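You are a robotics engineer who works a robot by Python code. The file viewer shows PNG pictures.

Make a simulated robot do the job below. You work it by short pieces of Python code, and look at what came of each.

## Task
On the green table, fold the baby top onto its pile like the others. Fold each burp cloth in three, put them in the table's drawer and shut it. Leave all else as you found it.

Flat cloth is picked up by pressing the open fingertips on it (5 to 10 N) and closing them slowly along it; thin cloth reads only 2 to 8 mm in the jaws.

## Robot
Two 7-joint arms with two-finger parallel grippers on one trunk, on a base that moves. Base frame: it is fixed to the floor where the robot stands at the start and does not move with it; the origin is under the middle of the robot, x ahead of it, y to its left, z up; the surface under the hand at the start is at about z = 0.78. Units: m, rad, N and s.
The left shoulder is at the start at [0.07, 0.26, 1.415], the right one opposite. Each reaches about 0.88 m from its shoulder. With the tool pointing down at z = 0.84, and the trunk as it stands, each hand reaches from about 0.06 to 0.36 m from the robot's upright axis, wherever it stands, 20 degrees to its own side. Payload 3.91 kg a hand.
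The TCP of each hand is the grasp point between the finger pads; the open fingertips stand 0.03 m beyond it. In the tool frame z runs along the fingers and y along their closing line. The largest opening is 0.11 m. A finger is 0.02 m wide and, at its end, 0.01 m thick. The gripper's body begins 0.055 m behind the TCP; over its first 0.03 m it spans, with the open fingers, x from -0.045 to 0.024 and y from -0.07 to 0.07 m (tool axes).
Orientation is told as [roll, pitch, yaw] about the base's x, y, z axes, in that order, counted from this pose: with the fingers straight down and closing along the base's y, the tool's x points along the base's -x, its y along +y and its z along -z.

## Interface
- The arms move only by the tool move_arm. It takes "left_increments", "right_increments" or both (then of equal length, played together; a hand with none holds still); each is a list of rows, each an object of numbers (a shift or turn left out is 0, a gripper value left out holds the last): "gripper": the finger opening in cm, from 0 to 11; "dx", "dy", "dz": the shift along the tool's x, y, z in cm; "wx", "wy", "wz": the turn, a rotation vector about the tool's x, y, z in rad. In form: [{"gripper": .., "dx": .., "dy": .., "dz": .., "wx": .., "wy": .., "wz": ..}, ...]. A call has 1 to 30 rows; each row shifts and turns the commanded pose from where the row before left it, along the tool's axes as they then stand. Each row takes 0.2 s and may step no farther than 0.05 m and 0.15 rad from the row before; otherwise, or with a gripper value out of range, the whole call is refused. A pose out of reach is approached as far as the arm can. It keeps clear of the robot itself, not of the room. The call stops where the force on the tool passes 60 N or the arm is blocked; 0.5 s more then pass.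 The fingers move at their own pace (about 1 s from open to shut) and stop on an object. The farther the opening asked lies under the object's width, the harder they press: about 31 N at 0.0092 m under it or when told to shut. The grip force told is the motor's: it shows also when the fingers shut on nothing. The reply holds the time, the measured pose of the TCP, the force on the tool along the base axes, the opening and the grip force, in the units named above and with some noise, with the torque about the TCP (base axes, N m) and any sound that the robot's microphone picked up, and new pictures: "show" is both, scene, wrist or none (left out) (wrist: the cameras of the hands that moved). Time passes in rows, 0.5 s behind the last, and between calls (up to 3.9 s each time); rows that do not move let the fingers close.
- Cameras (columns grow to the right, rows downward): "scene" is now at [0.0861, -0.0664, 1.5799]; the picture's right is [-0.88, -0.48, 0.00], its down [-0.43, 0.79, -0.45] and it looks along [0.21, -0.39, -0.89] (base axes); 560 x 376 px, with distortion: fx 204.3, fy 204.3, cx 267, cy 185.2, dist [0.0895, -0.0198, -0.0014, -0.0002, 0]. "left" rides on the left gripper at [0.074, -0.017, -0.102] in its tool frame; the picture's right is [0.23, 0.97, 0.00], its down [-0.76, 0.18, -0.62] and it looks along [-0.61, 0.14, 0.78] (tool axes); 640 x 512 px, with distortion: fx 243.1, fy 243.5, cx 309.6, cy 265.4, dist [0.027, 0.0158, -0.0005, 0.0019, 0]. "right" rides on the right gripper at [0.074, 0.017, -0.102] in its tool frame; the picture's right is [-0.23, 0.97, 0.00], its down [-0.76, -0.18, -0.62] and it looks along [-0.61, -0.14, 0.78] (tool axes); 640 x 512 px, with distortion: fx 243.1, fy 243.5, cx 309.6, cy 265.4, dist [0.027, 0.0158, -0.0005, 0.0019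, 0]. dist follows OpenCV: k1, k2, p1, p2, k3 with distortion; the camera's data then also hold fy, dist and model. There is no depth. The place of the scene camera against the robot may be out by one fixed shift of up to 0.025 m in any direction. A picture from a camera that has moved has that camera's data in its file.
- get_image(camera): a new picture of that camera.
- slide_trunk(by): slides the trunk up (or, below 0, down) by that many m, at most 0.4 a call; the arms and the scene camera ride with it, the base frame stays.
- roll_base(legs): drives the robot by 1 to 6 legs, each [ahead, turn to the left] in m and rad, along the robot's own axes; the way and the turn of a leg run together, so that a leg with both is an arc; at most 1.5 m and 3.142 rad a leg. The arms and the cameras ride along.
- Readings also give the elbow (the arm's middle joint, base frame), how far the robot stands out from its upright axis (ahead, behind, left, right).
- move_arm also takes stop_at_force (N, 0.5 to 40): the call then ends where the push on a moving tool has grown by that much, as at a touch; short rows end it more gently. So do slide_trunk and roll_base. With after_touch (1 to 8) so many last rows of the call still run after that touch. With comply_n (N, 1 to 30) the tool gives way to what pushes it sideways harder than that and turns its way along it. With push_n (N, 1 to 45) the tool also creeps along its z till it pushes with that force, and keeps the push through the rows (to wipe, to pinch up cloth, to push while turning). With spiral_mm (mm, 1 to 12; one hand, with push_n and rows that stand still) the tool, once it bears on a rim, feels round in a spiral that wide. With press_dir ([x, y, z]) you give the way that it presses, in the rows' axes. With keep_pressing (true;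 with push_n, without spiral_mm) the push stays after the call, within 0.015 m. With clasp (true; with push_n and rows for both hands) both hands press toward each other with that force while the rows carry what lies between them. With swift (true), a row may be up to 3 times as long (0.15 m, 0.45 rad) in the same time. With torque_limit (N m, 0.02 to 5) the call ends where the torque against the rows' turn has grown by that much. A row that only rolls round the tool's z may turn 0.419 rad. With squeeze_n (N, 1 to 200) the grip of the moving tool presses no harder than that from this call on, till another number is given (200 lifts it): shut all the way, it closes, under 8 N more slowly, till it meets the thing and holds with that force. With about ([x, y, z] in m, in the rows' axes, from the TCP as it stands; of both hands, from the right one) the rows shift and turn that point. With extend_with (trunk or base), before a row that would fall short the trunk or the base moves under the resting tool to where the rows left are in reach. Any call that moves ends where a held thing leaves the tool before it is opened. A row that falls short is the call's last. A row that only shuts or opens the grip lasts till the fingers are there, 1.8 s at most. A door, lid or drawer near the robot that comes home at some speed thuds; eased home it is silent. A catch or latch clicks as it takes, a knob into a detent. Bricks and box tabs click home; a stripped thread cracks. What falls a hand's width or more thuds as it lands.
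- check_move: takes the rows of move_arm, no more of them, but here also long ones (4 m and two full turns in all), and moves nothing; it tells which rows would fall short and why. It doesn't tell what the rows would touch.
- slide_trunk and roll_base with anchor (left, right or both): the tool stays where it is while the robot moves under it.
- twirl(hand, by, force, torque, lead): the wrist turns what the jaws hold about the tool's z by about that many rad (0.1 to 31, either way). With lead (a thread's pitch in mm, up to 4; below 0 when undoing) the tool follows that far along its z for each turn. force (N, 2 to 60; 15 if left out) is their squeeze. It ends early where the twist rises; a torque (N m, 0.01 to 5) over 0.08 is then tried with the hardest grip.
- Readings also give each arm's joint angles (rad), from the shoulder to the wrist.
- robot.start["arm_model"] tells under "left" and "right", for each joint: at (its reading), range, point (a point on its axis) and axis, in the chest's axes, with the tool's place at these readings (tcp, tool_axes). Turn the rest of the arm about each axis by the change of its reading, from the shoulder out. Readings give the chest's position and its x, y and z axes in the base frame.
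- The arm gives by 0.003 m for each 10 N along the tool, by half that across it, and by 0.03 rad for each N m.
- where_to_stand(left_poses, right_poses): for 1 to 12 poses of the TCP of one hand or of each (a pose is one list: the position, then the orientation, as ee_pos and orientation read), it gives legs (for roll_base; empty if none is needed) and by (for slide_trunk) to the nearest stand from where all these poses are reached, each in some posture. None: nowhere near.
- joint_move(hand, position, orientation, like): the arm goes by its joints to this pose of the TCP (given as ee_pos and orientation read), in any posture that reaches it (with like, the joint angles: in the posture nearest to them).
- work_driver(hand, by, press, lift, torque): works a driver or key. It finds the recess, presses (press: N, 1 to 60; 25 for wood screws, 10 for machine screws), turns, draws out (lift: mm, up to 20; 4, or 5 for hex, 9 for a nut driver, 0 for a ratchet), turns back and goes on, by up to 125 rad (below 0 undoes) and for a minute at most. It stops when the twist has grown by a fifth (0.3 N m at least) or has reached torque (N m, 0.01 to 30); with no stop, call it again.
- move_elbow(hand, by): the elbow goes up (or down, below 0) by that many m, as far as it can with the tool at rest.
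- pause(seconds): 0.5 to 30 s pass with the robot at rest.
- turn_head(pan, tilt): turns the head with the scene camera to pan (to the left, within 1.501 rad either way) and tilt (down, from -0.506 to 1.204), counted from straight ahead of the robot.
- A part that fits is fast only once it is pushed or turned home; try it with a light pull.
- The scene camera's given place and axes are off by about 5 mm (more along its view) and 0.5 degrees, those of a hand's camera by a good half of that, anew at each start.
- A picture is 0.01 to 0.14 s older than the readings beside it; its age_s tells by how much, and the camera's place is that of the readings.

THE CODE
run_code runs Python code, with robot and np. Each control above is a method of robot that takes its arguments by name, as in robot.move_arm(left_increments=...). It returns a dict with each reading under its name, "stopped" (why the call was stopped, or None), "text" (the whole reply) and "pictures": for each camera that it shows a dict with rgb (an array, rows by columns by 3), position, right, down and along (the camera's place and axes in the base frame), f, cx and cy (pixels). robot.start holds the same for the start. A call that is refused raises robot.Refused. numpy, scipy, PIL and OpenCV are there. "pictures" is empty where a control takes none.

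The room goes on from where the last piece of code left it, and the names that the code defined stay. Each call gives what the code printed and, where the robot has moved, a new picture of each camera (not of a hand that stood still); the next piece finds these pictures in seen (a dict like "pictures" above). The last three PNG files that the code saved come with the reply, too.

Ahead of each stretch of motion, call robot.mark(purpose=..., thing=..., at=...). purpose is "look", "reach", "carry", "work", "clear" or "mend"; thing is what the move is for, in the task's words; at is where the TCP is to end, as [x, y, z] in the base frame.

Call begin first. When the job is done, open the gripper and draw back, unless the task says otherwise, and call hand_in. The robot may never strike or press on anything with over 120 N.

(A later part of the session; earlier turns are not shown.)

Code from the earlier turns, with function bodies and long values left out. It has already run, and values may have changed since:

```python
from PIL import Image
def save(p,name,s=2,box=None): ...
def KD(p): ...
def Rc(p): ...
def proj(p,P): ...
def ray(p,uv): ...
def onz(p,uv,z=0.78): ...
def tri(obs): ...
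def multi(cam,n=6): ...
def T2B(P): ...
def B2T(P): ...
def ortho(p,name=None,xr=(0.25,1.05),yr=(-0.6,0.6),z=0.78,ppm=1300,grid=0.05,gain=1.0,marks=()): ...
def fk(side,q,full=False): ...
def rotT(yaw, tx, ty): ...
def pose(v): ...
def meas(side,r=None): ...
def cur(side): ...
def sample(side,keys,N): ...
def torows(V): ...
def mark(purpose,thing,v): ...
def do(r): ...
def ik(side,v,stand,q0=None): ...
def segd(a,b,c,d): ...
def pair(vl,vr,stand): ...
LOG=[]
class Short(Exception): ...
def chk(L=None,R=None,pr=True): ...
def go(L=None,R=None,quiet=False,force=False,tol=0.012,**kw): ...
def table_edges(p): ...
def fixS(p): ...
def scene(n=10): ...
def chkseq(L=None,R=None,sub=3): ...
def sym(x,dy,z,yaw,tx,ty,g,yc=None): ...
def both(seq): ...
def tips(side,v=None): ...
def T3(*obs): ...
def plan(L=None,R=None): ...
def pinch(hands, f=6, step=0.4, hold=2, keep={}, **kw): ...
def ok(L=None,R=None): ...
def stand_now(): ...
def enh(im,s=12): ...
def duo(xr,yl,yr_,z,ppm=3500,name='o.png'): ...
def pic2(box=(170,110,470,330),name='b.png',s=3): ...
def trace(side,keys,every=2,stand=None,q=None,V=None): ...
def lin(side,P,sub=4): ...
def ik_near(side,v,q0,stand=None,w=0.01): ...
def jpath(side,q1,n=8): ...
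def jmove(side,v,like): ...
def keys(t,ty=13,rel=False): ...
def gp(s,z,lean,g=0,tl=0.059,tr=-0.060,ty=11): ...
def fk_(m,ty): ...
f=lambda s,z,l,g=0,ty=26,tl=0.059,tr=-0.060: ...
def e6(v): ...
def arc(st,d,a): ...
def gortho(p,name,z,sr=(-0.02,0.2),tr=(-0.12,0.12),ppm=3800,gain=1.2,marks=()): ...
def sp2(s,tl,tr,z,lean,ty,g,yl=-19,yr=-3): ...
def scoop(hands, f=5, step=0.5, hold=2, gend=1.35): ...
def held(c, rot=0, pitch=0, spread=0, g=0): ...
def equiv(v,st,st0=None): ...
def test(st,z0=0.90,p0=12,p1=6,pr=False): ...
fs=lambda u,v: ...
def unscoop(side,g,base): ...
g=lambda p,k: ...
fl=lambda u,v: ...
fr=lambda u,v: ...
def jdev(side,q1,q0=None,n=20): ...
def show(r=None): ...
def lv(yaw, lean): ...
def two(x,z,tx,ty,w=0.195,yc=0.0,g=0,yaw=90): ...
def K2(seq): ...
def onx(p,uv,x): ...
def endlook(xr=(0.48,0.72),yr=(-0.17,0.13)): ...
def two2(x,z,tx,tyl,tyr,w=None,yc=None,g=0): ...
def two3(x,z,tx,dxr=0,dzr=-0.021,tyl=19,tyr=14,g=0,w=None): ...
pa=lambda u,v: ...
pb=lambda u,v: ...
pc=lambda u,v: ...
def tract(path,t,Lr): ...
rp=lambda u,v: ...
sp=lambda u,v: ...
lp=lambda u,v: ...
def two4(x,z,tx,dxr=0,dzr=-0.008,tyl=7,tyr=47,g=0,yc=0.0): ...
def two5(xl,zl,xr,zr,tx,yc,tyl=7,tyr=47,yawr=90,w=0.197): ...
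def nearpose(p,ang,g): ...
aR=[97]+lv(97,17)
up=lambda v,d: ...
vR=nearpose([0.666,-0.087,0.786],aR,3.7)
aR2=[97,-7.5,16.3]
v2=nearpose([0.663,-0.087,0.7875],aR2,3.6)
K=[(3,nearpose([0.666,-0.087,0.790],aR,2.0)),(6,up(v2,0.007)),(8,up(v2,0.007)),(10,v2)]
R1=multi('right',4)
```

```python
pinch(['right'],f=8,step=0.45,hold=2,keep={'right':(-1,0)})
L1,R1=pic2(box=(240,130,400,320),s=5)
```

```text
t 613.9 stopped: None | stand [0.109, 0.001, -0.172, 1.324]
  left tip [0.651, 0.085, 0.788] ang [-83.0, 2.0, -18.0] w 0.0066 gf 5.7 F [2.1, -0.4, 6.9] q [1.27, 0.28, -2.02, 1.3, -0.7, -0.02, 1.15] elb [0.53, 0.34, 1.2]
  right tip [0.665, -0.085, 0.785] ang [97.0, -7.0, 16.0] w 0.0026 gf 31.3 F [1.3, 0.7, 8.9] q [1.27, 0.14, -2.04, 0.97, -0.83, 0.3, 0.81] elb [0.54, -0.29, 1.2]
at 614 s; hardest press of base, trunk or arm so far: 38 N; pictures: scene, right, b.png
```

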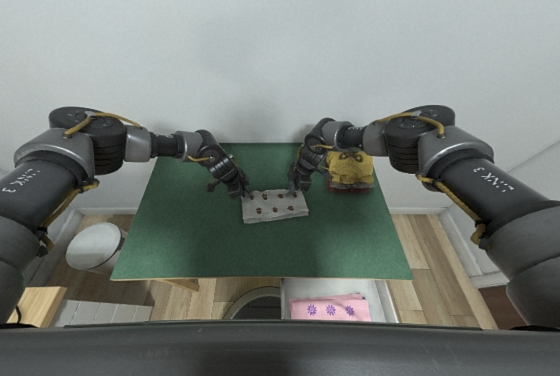

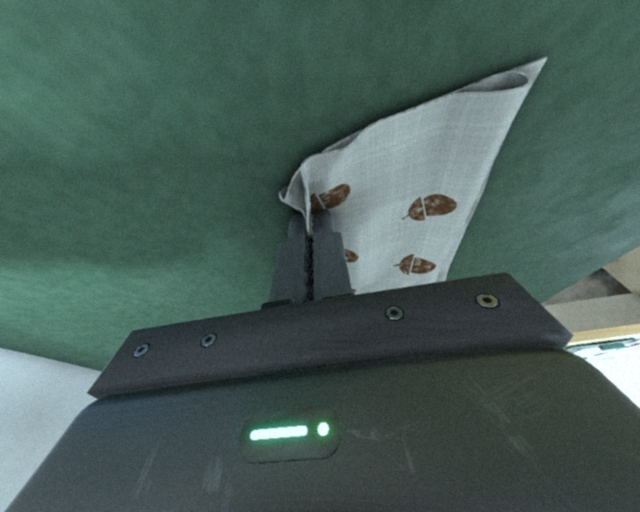

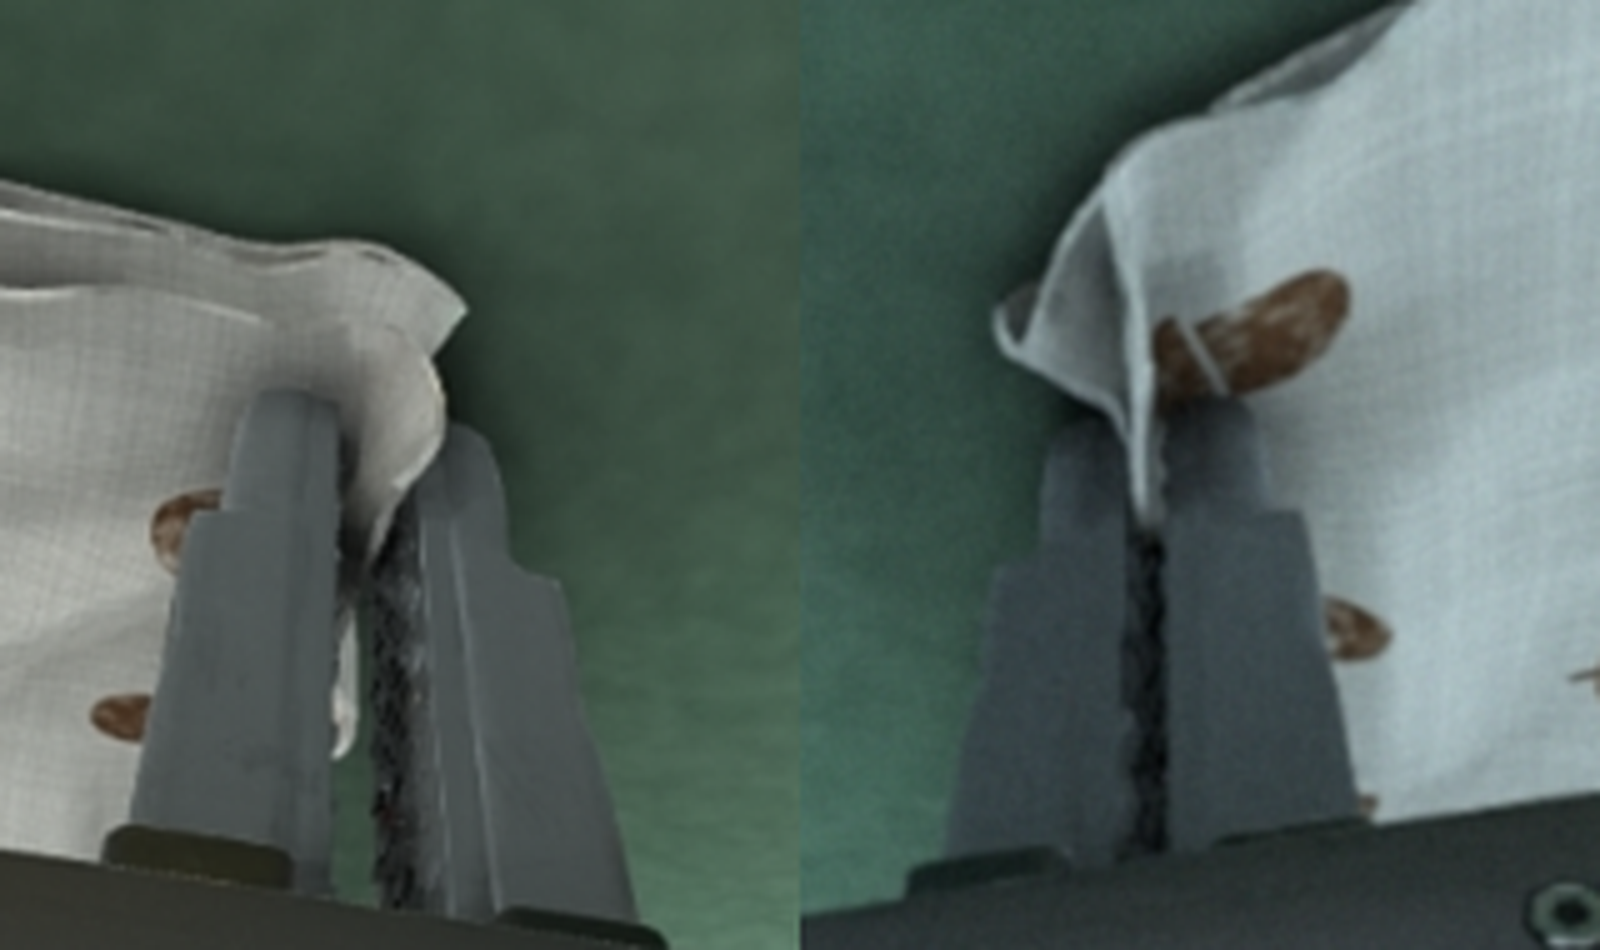

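```python
cl,cr=cur('left'),cur('right')
l1=up(list(cl),0.02); r1=up(list(cr),0.02); l1[0]-=0.003; r1[0]-=0.004; l1[6]=r1[6]=0
l2,r2=two(0.615,0.862,4,16,w=0.169,yc=-0.006)
mark('carry','white burp cloth',r2)
go([(3,l1),(10,l2)],[(3,r1),(10,r2)])
L1,R1=pic2(box=(150,60,490,320),s=2.6)
```

```text
t 616.3 stopped: None | stand [0.109, 0.001, -0.172, 1.324]
  left tip [0.614, 0.079, 0.858] ang [-90.0, 4.0, -16.0] w 0.0022 gf 31.3 F [-0.1, -0.1, -0.7] q [1.41, 0.34, -2.0, 1.66, -0.81, -0.18, 1.25] elb [0.54, 0.36, 1.25]
  right tip [0.614, -0.091, 0.858] ang [90.0, 4.0, 16.0] w 0.0026 gf 30.5 F [0.1, 0.8, -0.1] q [1.36, 0.39, -1.9, 1.65, -0.88, -0.2, 1.19] elb [0.53, -0.38, 1.24]
at 617 s; hardest press of base, trunk or arm so far: 38 N; pictures: scene, right, left, b.png
```

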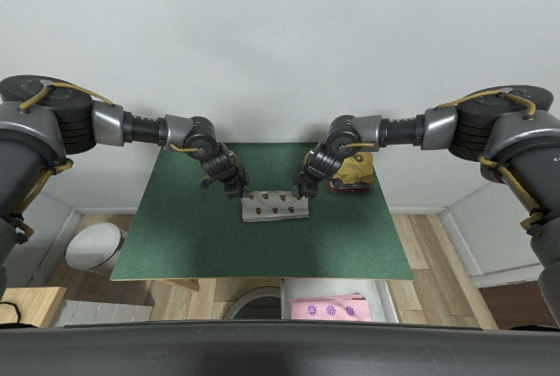

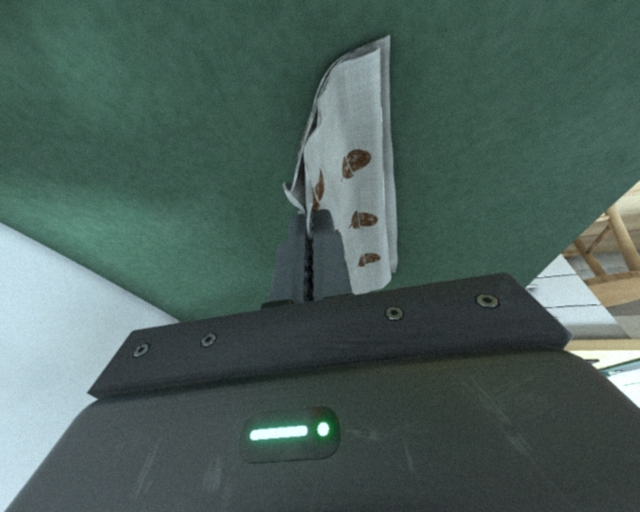

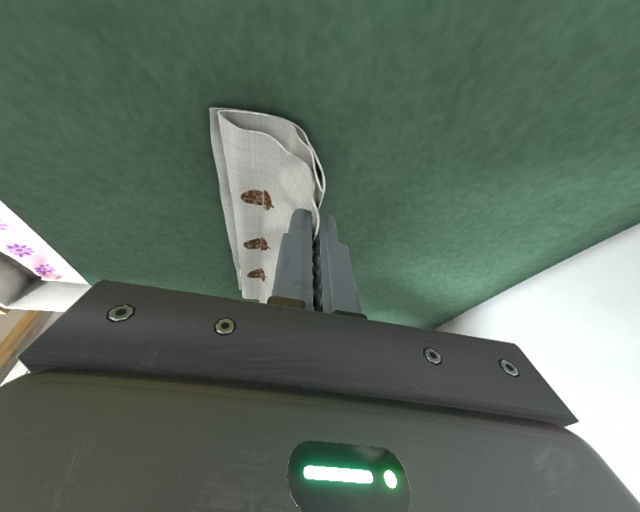

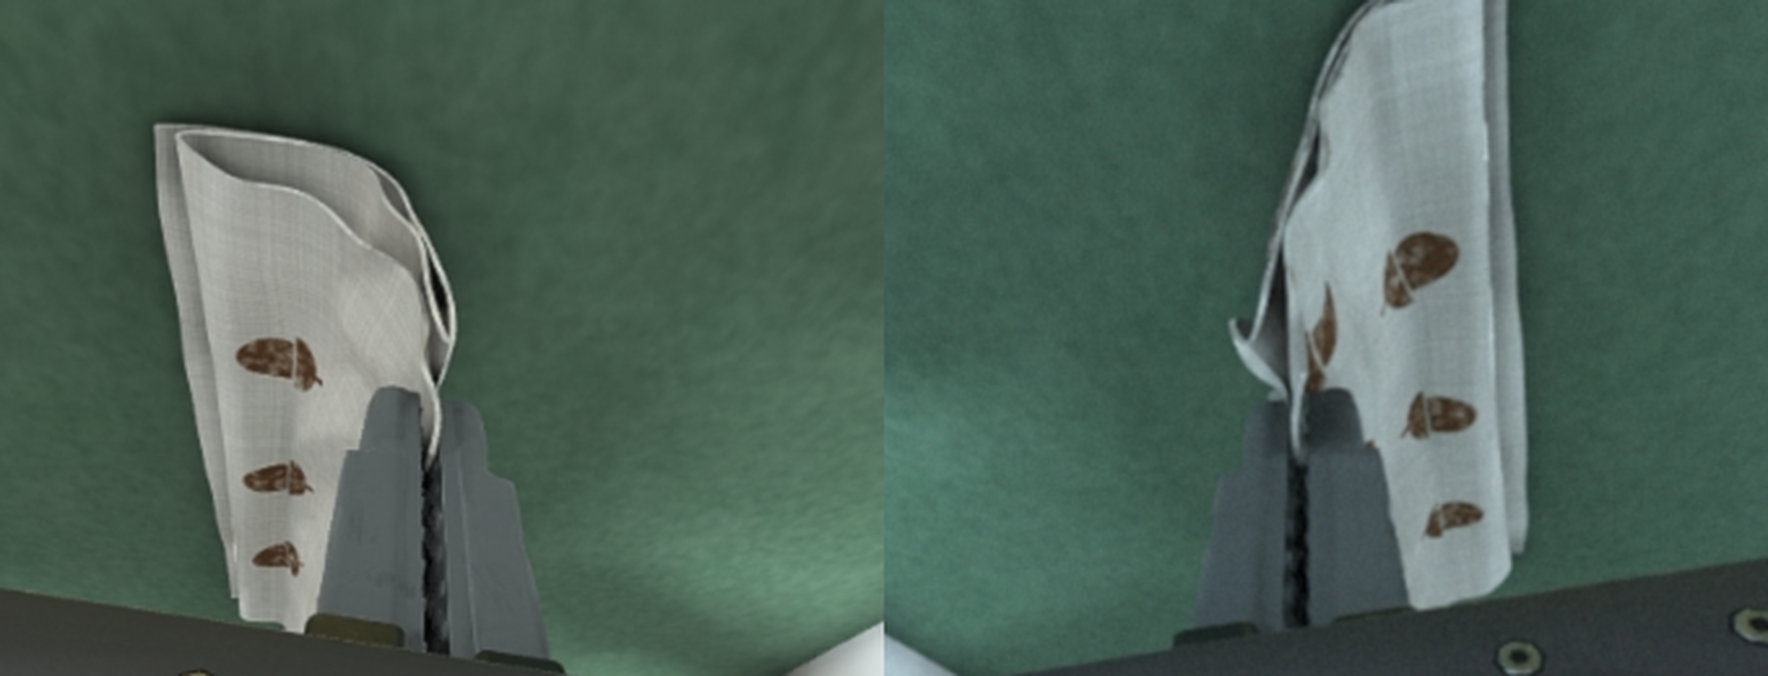

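```python
A,B=K2([(6,two(0.572,0.915,7,16,w=0.169,yc=-0.02)),(18,two(0.525,0.922,8,16,w=0.169,yc=-0.197))])
mark('carry','white burp cloth',B[-1][1])
go(A,B)
L1,R1=pic2(box=(150,60,490,320),s=2.6)
```

```text
t 620.9 stopped: None | stand [0.109, 0.001, -0.172, 1.324]
  left tip [0.525, -0.114, 0.922] ang [-90.0, 8.0, -16.0] w 0.0022 gf 31.1 F [-0.0, 0.2, -0.8] q [1.47, -0.13, -1.9, 1.72, -1.03, -0.35, 1.79] elb [0.55, 0.18, 1.28]
  right tip [0.524, -0.281, 0.922] ang [90.0, 8.0, 16.0] w 0.0026 gf 30.8 F [0.1, 0.9, -0.4] q [1.47, 1.01, -1.95, 2.18, -0.88, -0.3, 1.02] elb [0.4, -0.57, 1.29]
at 622 s; hardest press of base, trunk or arm so far: 38 N; pictures: scene, right, left, b.png
```

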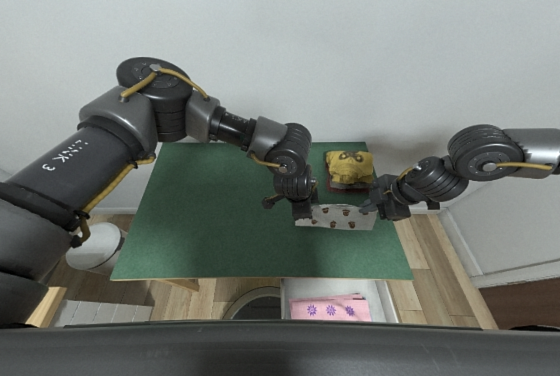

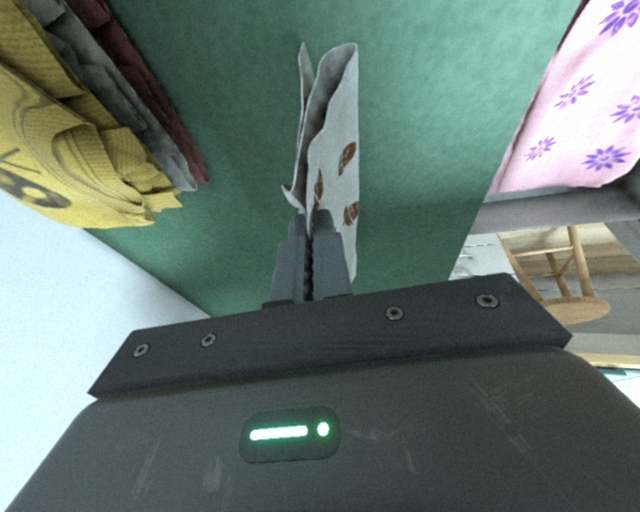

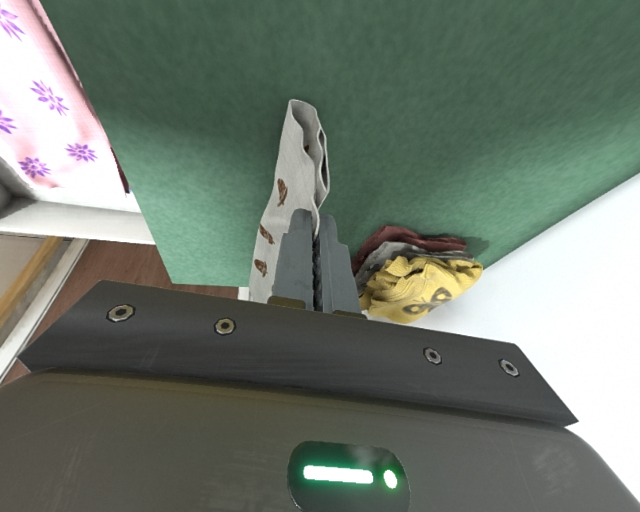

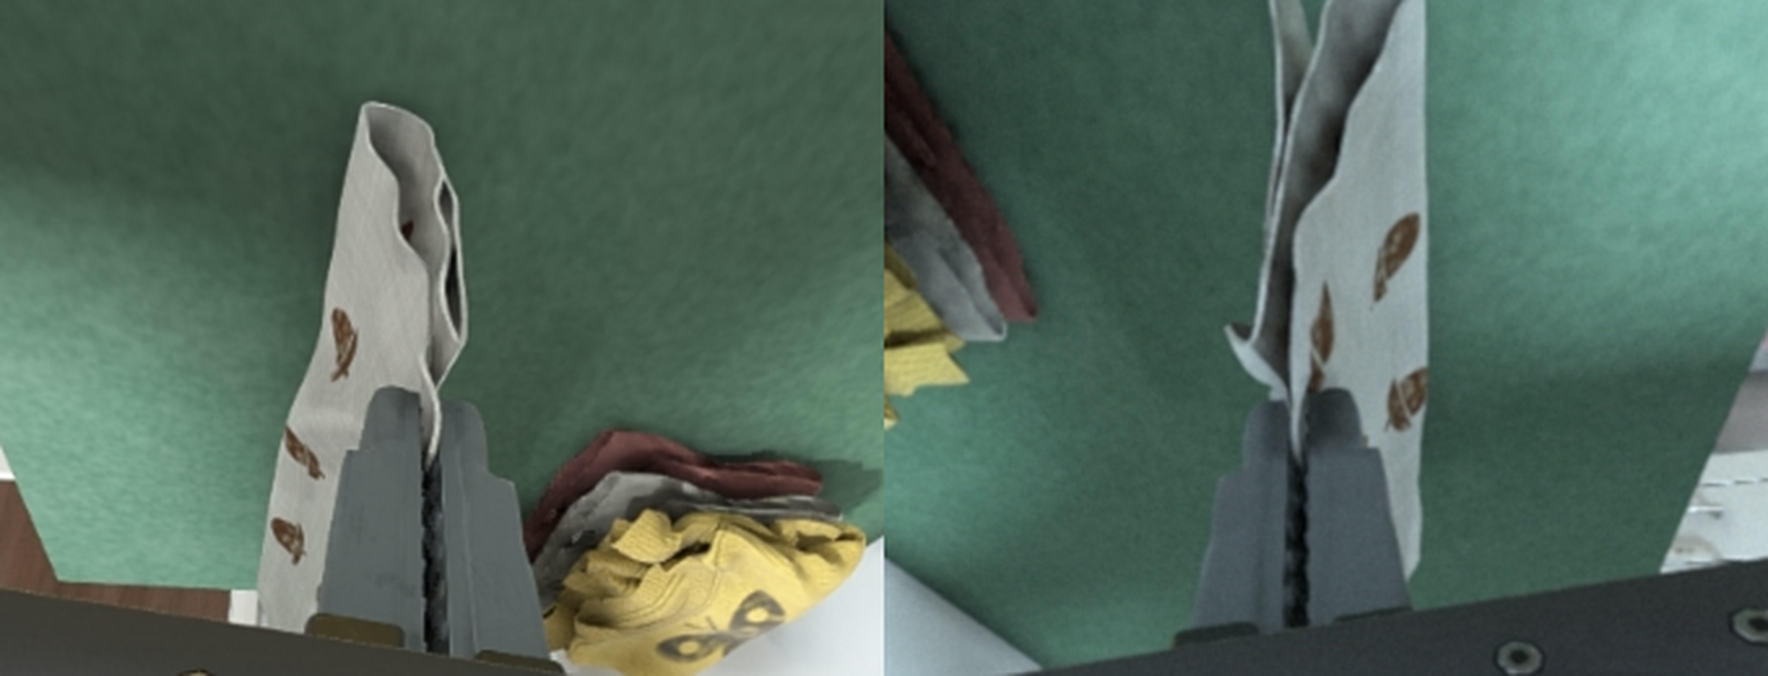

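```python
mark('carry','white burp cloth',two(0.313,0.922,8,16,w=0.169,yc=-0.197)[1])
do(robot.roll_base(legs=[[-0.212,0]]))
S=scene(8); ortho(S,'s.png',xr=(0.05,0.45),yr=(-0.45,0.05),z=0.71,ppm=2200,marks=tips('left')+tips('right'))
L1,R1=duo((0.10,0.40),(-0.22,0.0),(-0.40,-0.18),0.71,ppm=2600)
```

```text
t 623.5 stopped: None | stand [-0.099, 0.0, -0.057, 1.324]
  left tip [0.318, -0.112, 0.921] ang [-90.0, 8.0, -16.0] w 0.0022 gf 31.0 F [-0.0, 0.1, -0.8] q [1.47, -0.13, -1.9, 1.72, -1.03, -0.35, 1.79] elb [0.34, 0.18, 1.28]
  right tip [0.317, -0.279, 0.921] ang [90.0, 8.0, 16.0] w 0.0026 gf 30.5 F [0.3, 0.7, -0.2] q [1.47, 1.01, -1.95, 2.18, -0.88, -0.3, 1.02] elb [0.2, -0.57, 1.29]
at 626 s; hardest press of base, trunk or arm so far: 38 N; pictures: scene, right, left, s.png, o.png
```

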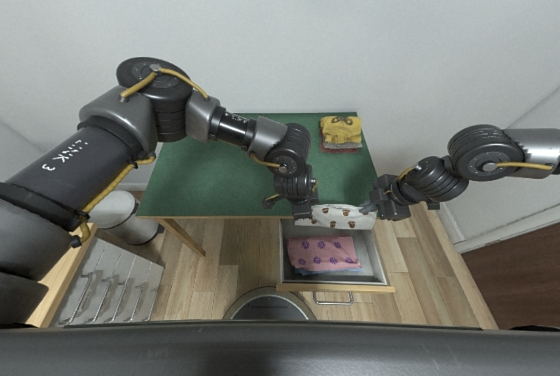

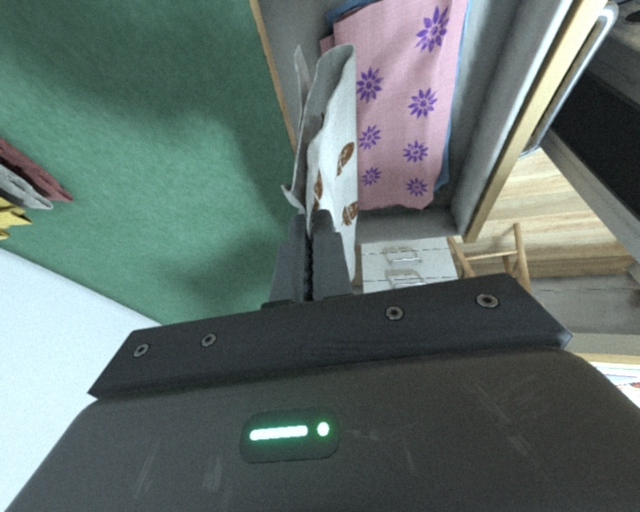

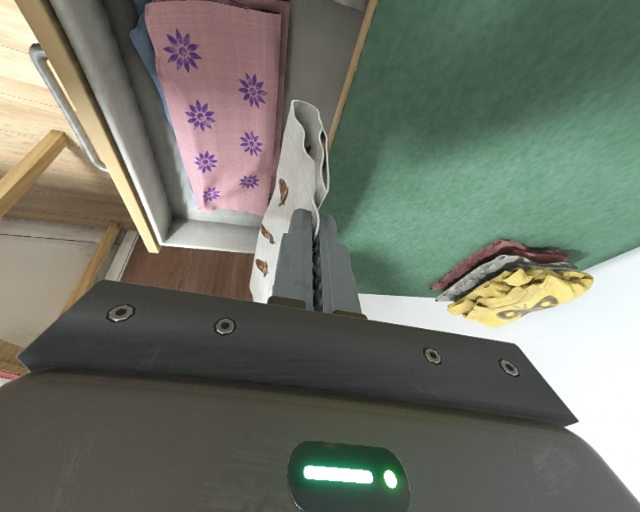

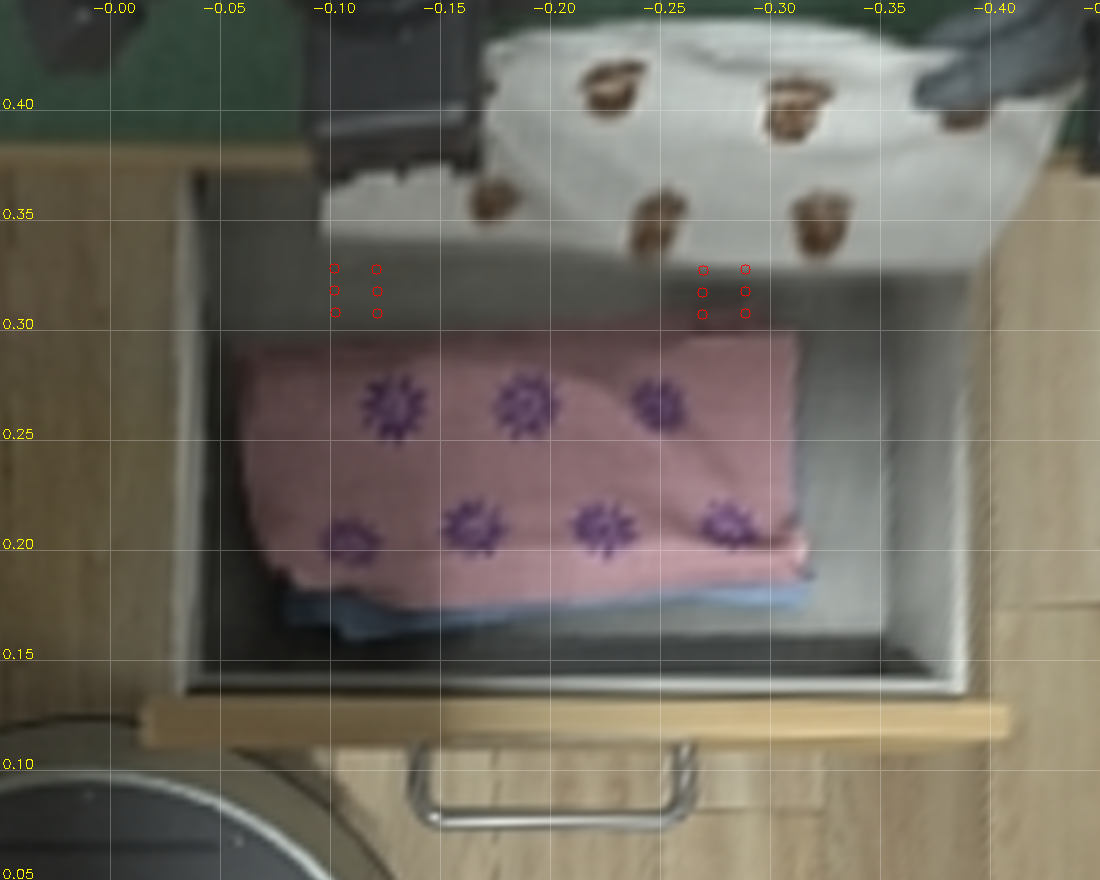

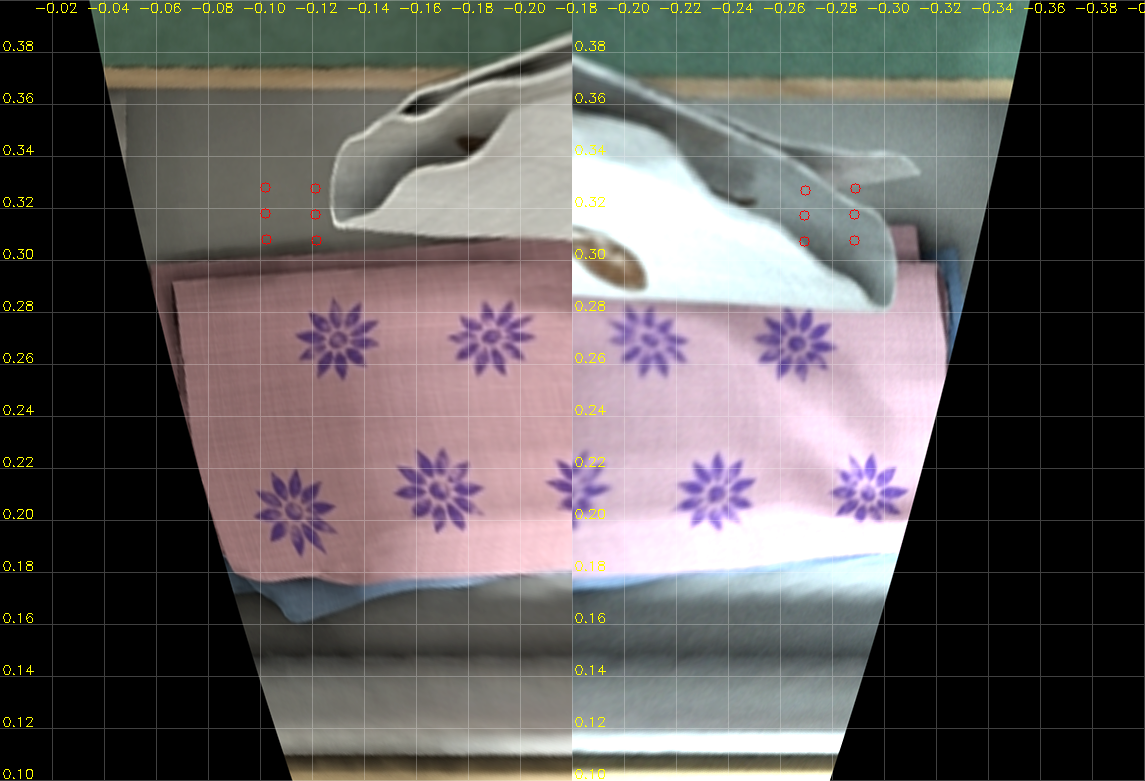

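```python
W=0.169; yc=-0.191
seq=[(4,two(0.311,0.875,8,15,W,yc)),(10,two(0.307,0.818,8,15,W,yc)),(14,two(0.280,0.797,9,15,W,yc)),(18,two(0.246,0.771,10,15,W,yc)),(23,two(0.217,0.740,10,15,W,yc)),(27,two(0.203,0.721,10,15,W,yc))]
A,B=K2(seq)
trace('left',A,4); trace('right',B,4)
print(ok(A,B))
```

```text
0 [0.32, -0.11, 0.92] [-90.0, 8.0, -16.0] [1.35, -0.09, -1.73, 1.69, -1.19, -0.42, 1.7] elb [0.33, 0.2, 1.24] err 0.000
4 [0.31, -0.11, 0.88] [-90.0, 8.0, -15.0] [1.11, -0.07, -1.57, 1.59, -1.32, -0.61, 1.52] elb [0.31, 0.2, 1.16] err 0.000
8 [0.31, -0.11, 0.83] [-90.0, 8.0, -15.0] [0.98, -0.05, -1.52, 1.5, -1.26, -0.7, 1.34] elb [0.28, 0.21, 1.12] err 0.000
12 [0.3, -0.11, 0.81] [-90.0, 8.0, -15.0] [0.88, -0.05, -1.49, 1.47, -1.21, -0.79, 1.24] elb [0.26, 0.21, 1.09] err 0.000
16 [0.26, -0.11, 0.78] [-90.0, 10.0, -15.0] [0.76, -0.03, -1.47, 1.51, -1.19, -0.93, 1.18] elb [0.23, 0.22, 1.05] err 0.000
20 [0.23, -0.11, 0.76] [-90.0, 10.0, -15.0] [0.63, -0.02, -1.44, 1.51, -1.09, -1.04, 1.03] elb [0.2, 0.22, 1.02] err 0.000
24 [0.21, -0.11, 0.73] [-90.0, 10.0, -15.0] [0.54, 0.01, -1.43, 1.5, -0.93, -1.09, 0.85] elb [0.17, 0.23, 1.0] err 0.000
0 [0.32, -0.28, 0.92] [90.0, 8.0, 16.0] [1.47, 1.0, -1.95, 2.16, -0.88, -0.28, 1.01] elb [0.2, -0.56, 1.29] err 0.000
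4 [0.31, -0.28, 0.88] [90.0, 8.0, 15.0] [1.36, 0.96, -1.97, 2.1, -0.79, -0.37, 0.95] elb [0.2, -0.55, 1.26] err 0.000
8 [0.31, -0.28, 0.83] [90.0, 8.0, 15.0] [1.26, 0.93, -1.99, 2.01, -0.69, -0.39, 0.86] elb [0.2, -0.55, 1.24] err 0.000
12 [0.3, -0.28, 0.81] [90.0, 8.0, 15.0] [1.19, 0.93, -2.01, 1.97, -0.61, -0.43, 0.79] elb [0.2, -0.55, 1.22] err 0.000
16 [0.26, -0.28, 0.78] [90.0, 10.0, 15.0] [1.09, 0.95, -2.03, 2.01, -0.49, -0.53, 0.71] elb [0.18, -0.55, 1.2] err 0.000
20 [0.23, -0.28, 0.76] [90.0, 10.0, 15.0] [0.99, 0.95, -2.06, 2.0, -0.36, -0.58, 0.61] elb [0.16, -0.55, 1.18] err 0.000
24 [0.21, -0.28, 0.73] [90.0, 10.0, 15.0] [0.91, 0.94, -2.07, 1.96, -0.26, -0.6, 0.54] elb [0.15, -0.55, 1.16] err 0.000
True
at 626 s; hardest press of base, trunk or arm so far: 38 N; pictures: scene
```

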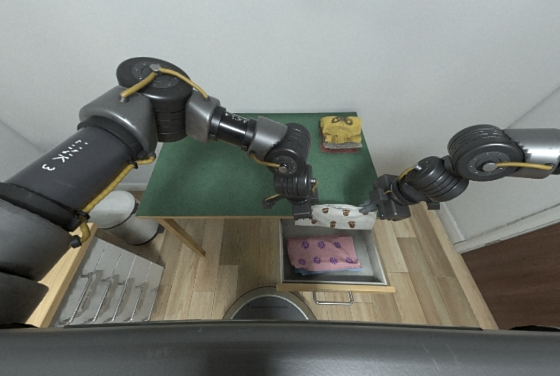

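```python
seq=[(4,two(0.315,0.875,8,15,W,yc)),(9,two(0.312,0.824,8,15,W,yc)),(13,two(0.284,0.798,9,15,W,yc)),(17,two(0.247,0.771,10,15,W,yc)),(22,two(0.216,0.740,10,15,W,yc)),(26,two(0.202,0.721,10,15,W,yc))]
A,B=K2(seq)
mark('carry','white burp cloth',B[-1][1])
go(A,B)
L1,R1=pic2(box=(110,60,530,320),s=2.2)
```

```text
t 631.3 stopped: None | stand [-0.099, 0.0, -0.057, 1.323]
  left tip [0.2, -0.106, 0.722] ang [-90.0, 10.0, -15.0] w 0.0022 gf 31.1 F [0.2, -0.1, -0.4] q [0.96, -0.17, -2.11, 1.5, -0.78, -0.76, 1.5] elb [0.26, 0.17, 1.1]
  right tip [0.201, -0.276, 0.722] ang [90.0, 10.0, 15.0] w 0.0026 gf 31.0 F [-0.2, 0.8, 0.1] q [0.86, 0.94, -2.08, 1.95, -0.2, -0.61, 0.49] elb [0.15, -0.55, 1.15]
at 631 s; hardest press of base, trunk or arm so far: 38 N; pictures: scene, right, left, b.png
```

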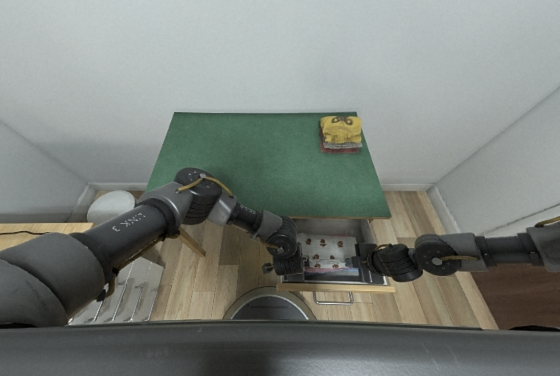

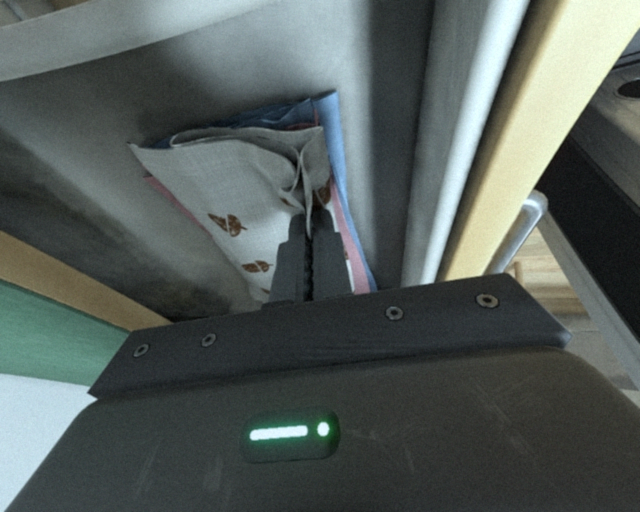

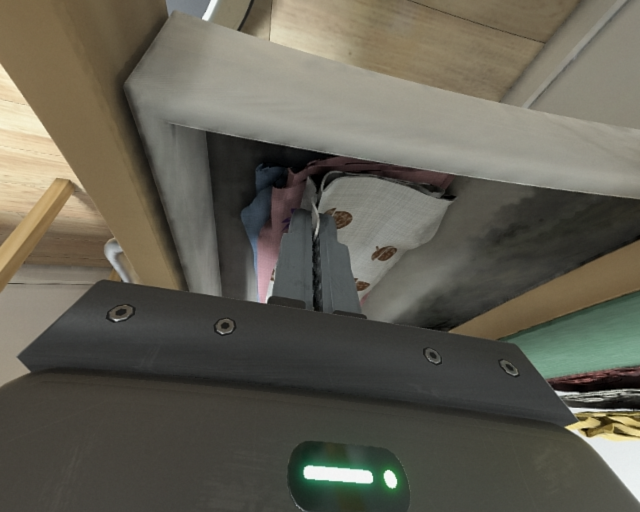

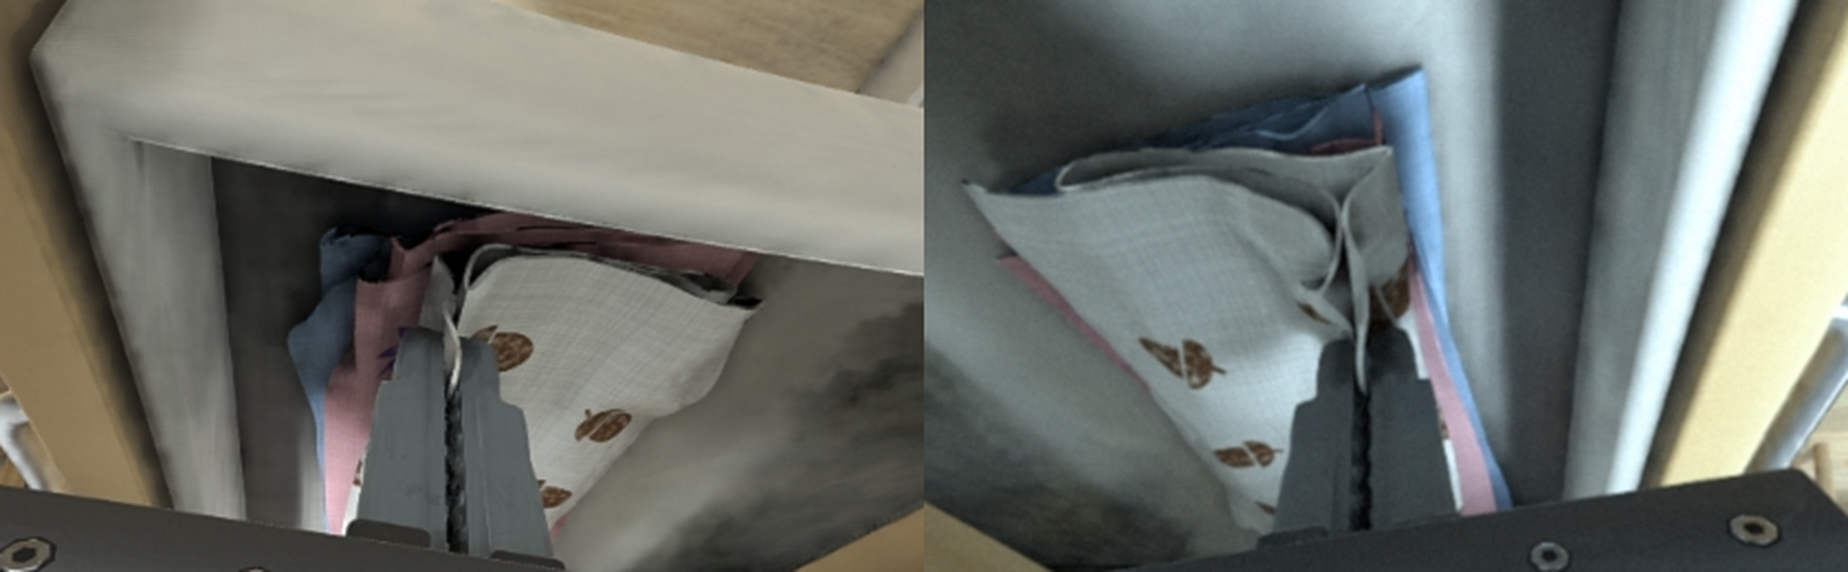

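```python
seq=[(3,two(0.192,0.719,10,15,W+0.002,yc,0)),(6,two(0.190,0.719,9,15,W+0.002,yc,1.5)),(8,two(0.188,0.719,8,15,W+0.002,yc,1.8)),(12,two(0.174,0.723,4,15,W+0.002,yc,2.2)),(16,two(0.172,0.760,4,15,W+0.004,yc,2.2)),(20,two(0.19,0.815,8,15,W+0.02,yc,2.4))]
A,B=K2(seq)
mark('clear','white burp cloth',B[-1][1])
go(A,B)
L1,R1=pic2(box=(110,20,530,320),s=2.2)
S=scene(8); save(S,'s.png',6,(260,190,410,310))
```

```text
t 635.8 stopped: None | stand [-0.099, 0.0, -0.057, 1.323]
  left tip [0.189, -0.097, 0.815] ang [-90.0, 8.0, -15.0] w 0.0244 gf 0.0 F [-0.2, 0.3, -0.5] q [1.04, -0.14, -1.9, 1.8, -1.2, -0.79, 1.84] elb [0.29, 0.18, 1.13]
  right tip [0.19, -0.286, 0.815] ang [90.0, 8.0, 15.0] w 0.0236 gf 0.0 F [0.0, 0.7, 0.1] q [1.06, 1.09, -2.08, 2.24, -0.48, -0.66, 0.69] elb [0.14, -0.58, 1.21]
at 636 s; hardest press of base, trunk or arm so far: 38 N; pictures: scene, right, left, b.png, s.png
```

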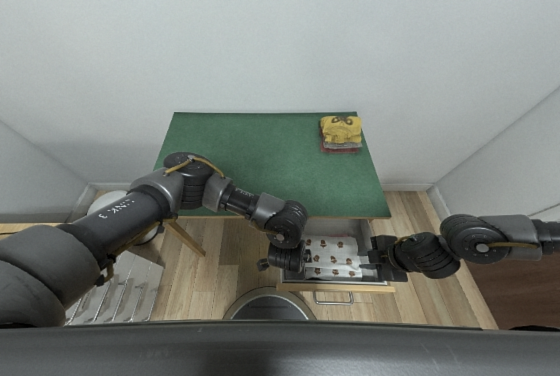

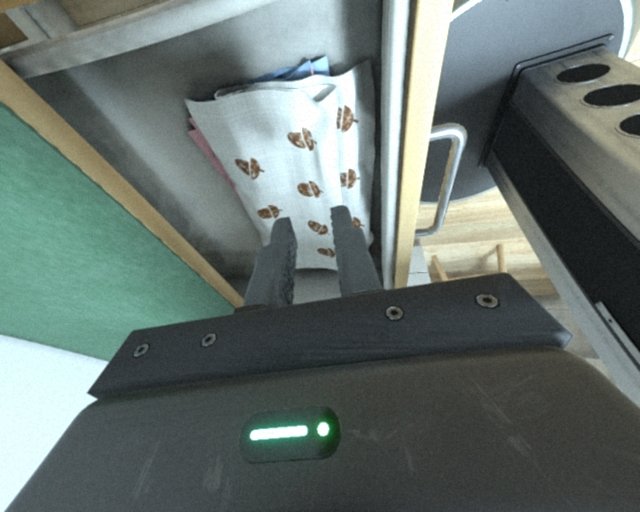

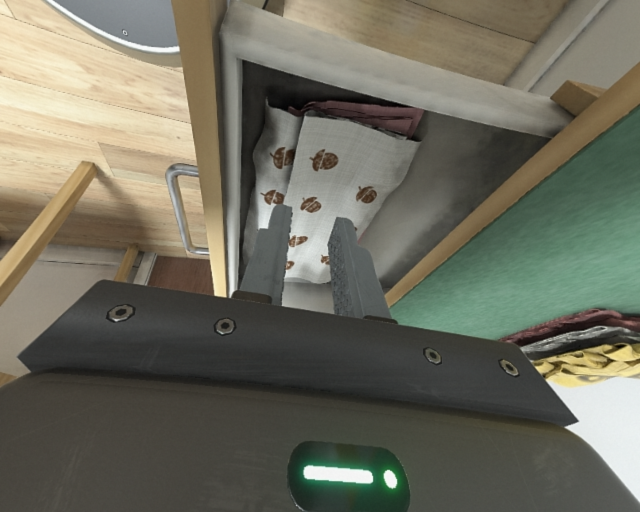

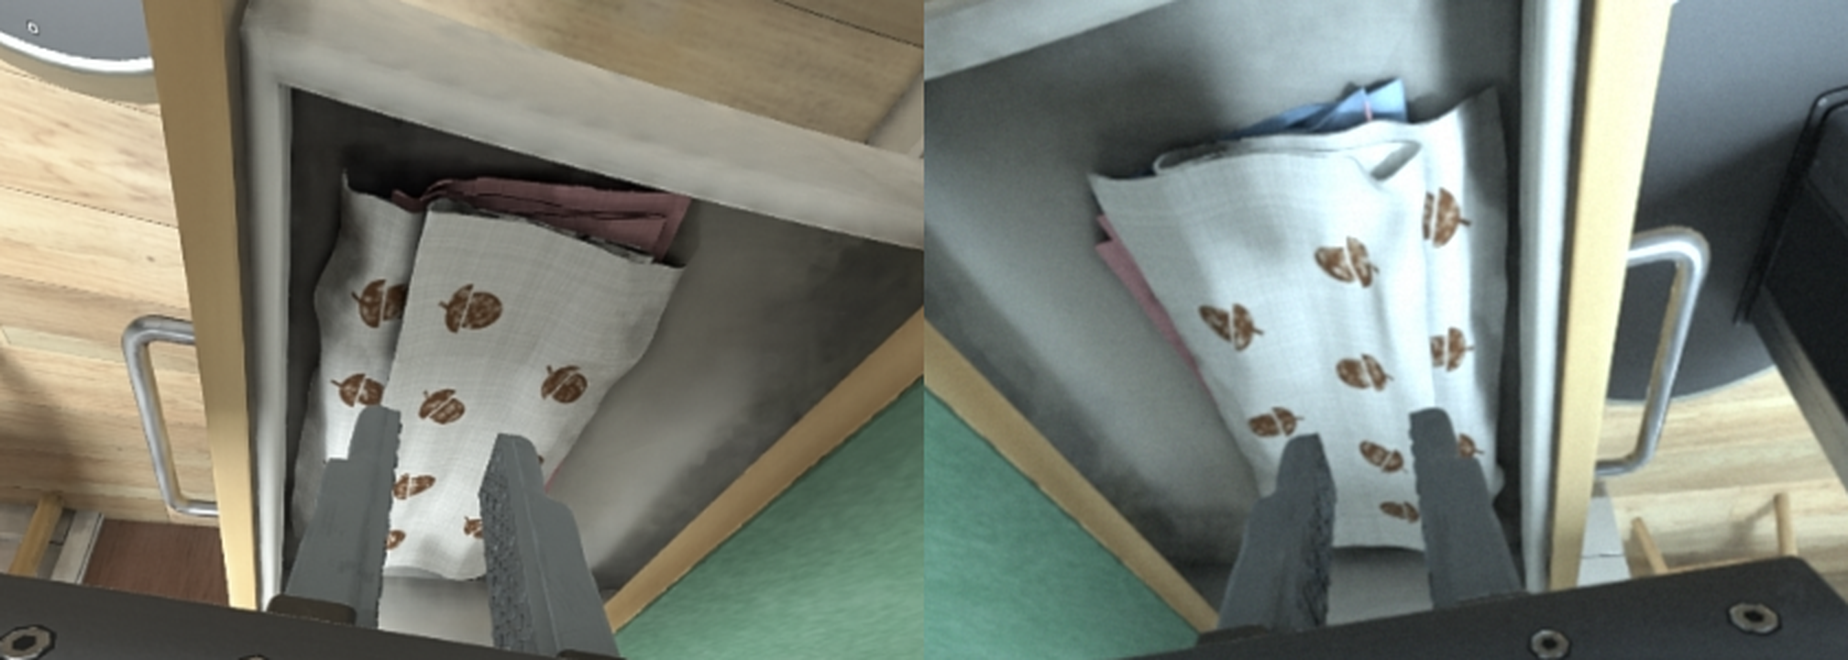

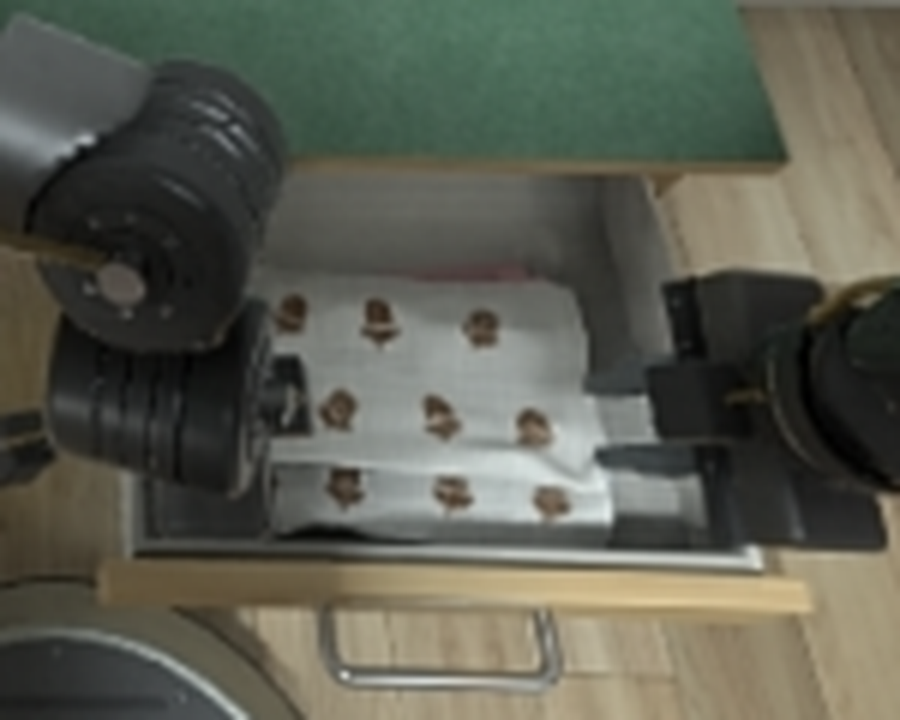

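```python
L1,R1=duo((0.11,0.35),(-0.22,-0.03),(-0.37,-0.18),0.708,ppm=3600)
ortho(S,'s.png',xr=(0.08,0.38),yr=(-0.42,0.0),z=0.708,ppm=2600,grid=0.02);
```

```text
at 636 s; hardest press of base, trunk or arm so far: 38 N; pictures: o.png, s.png
```

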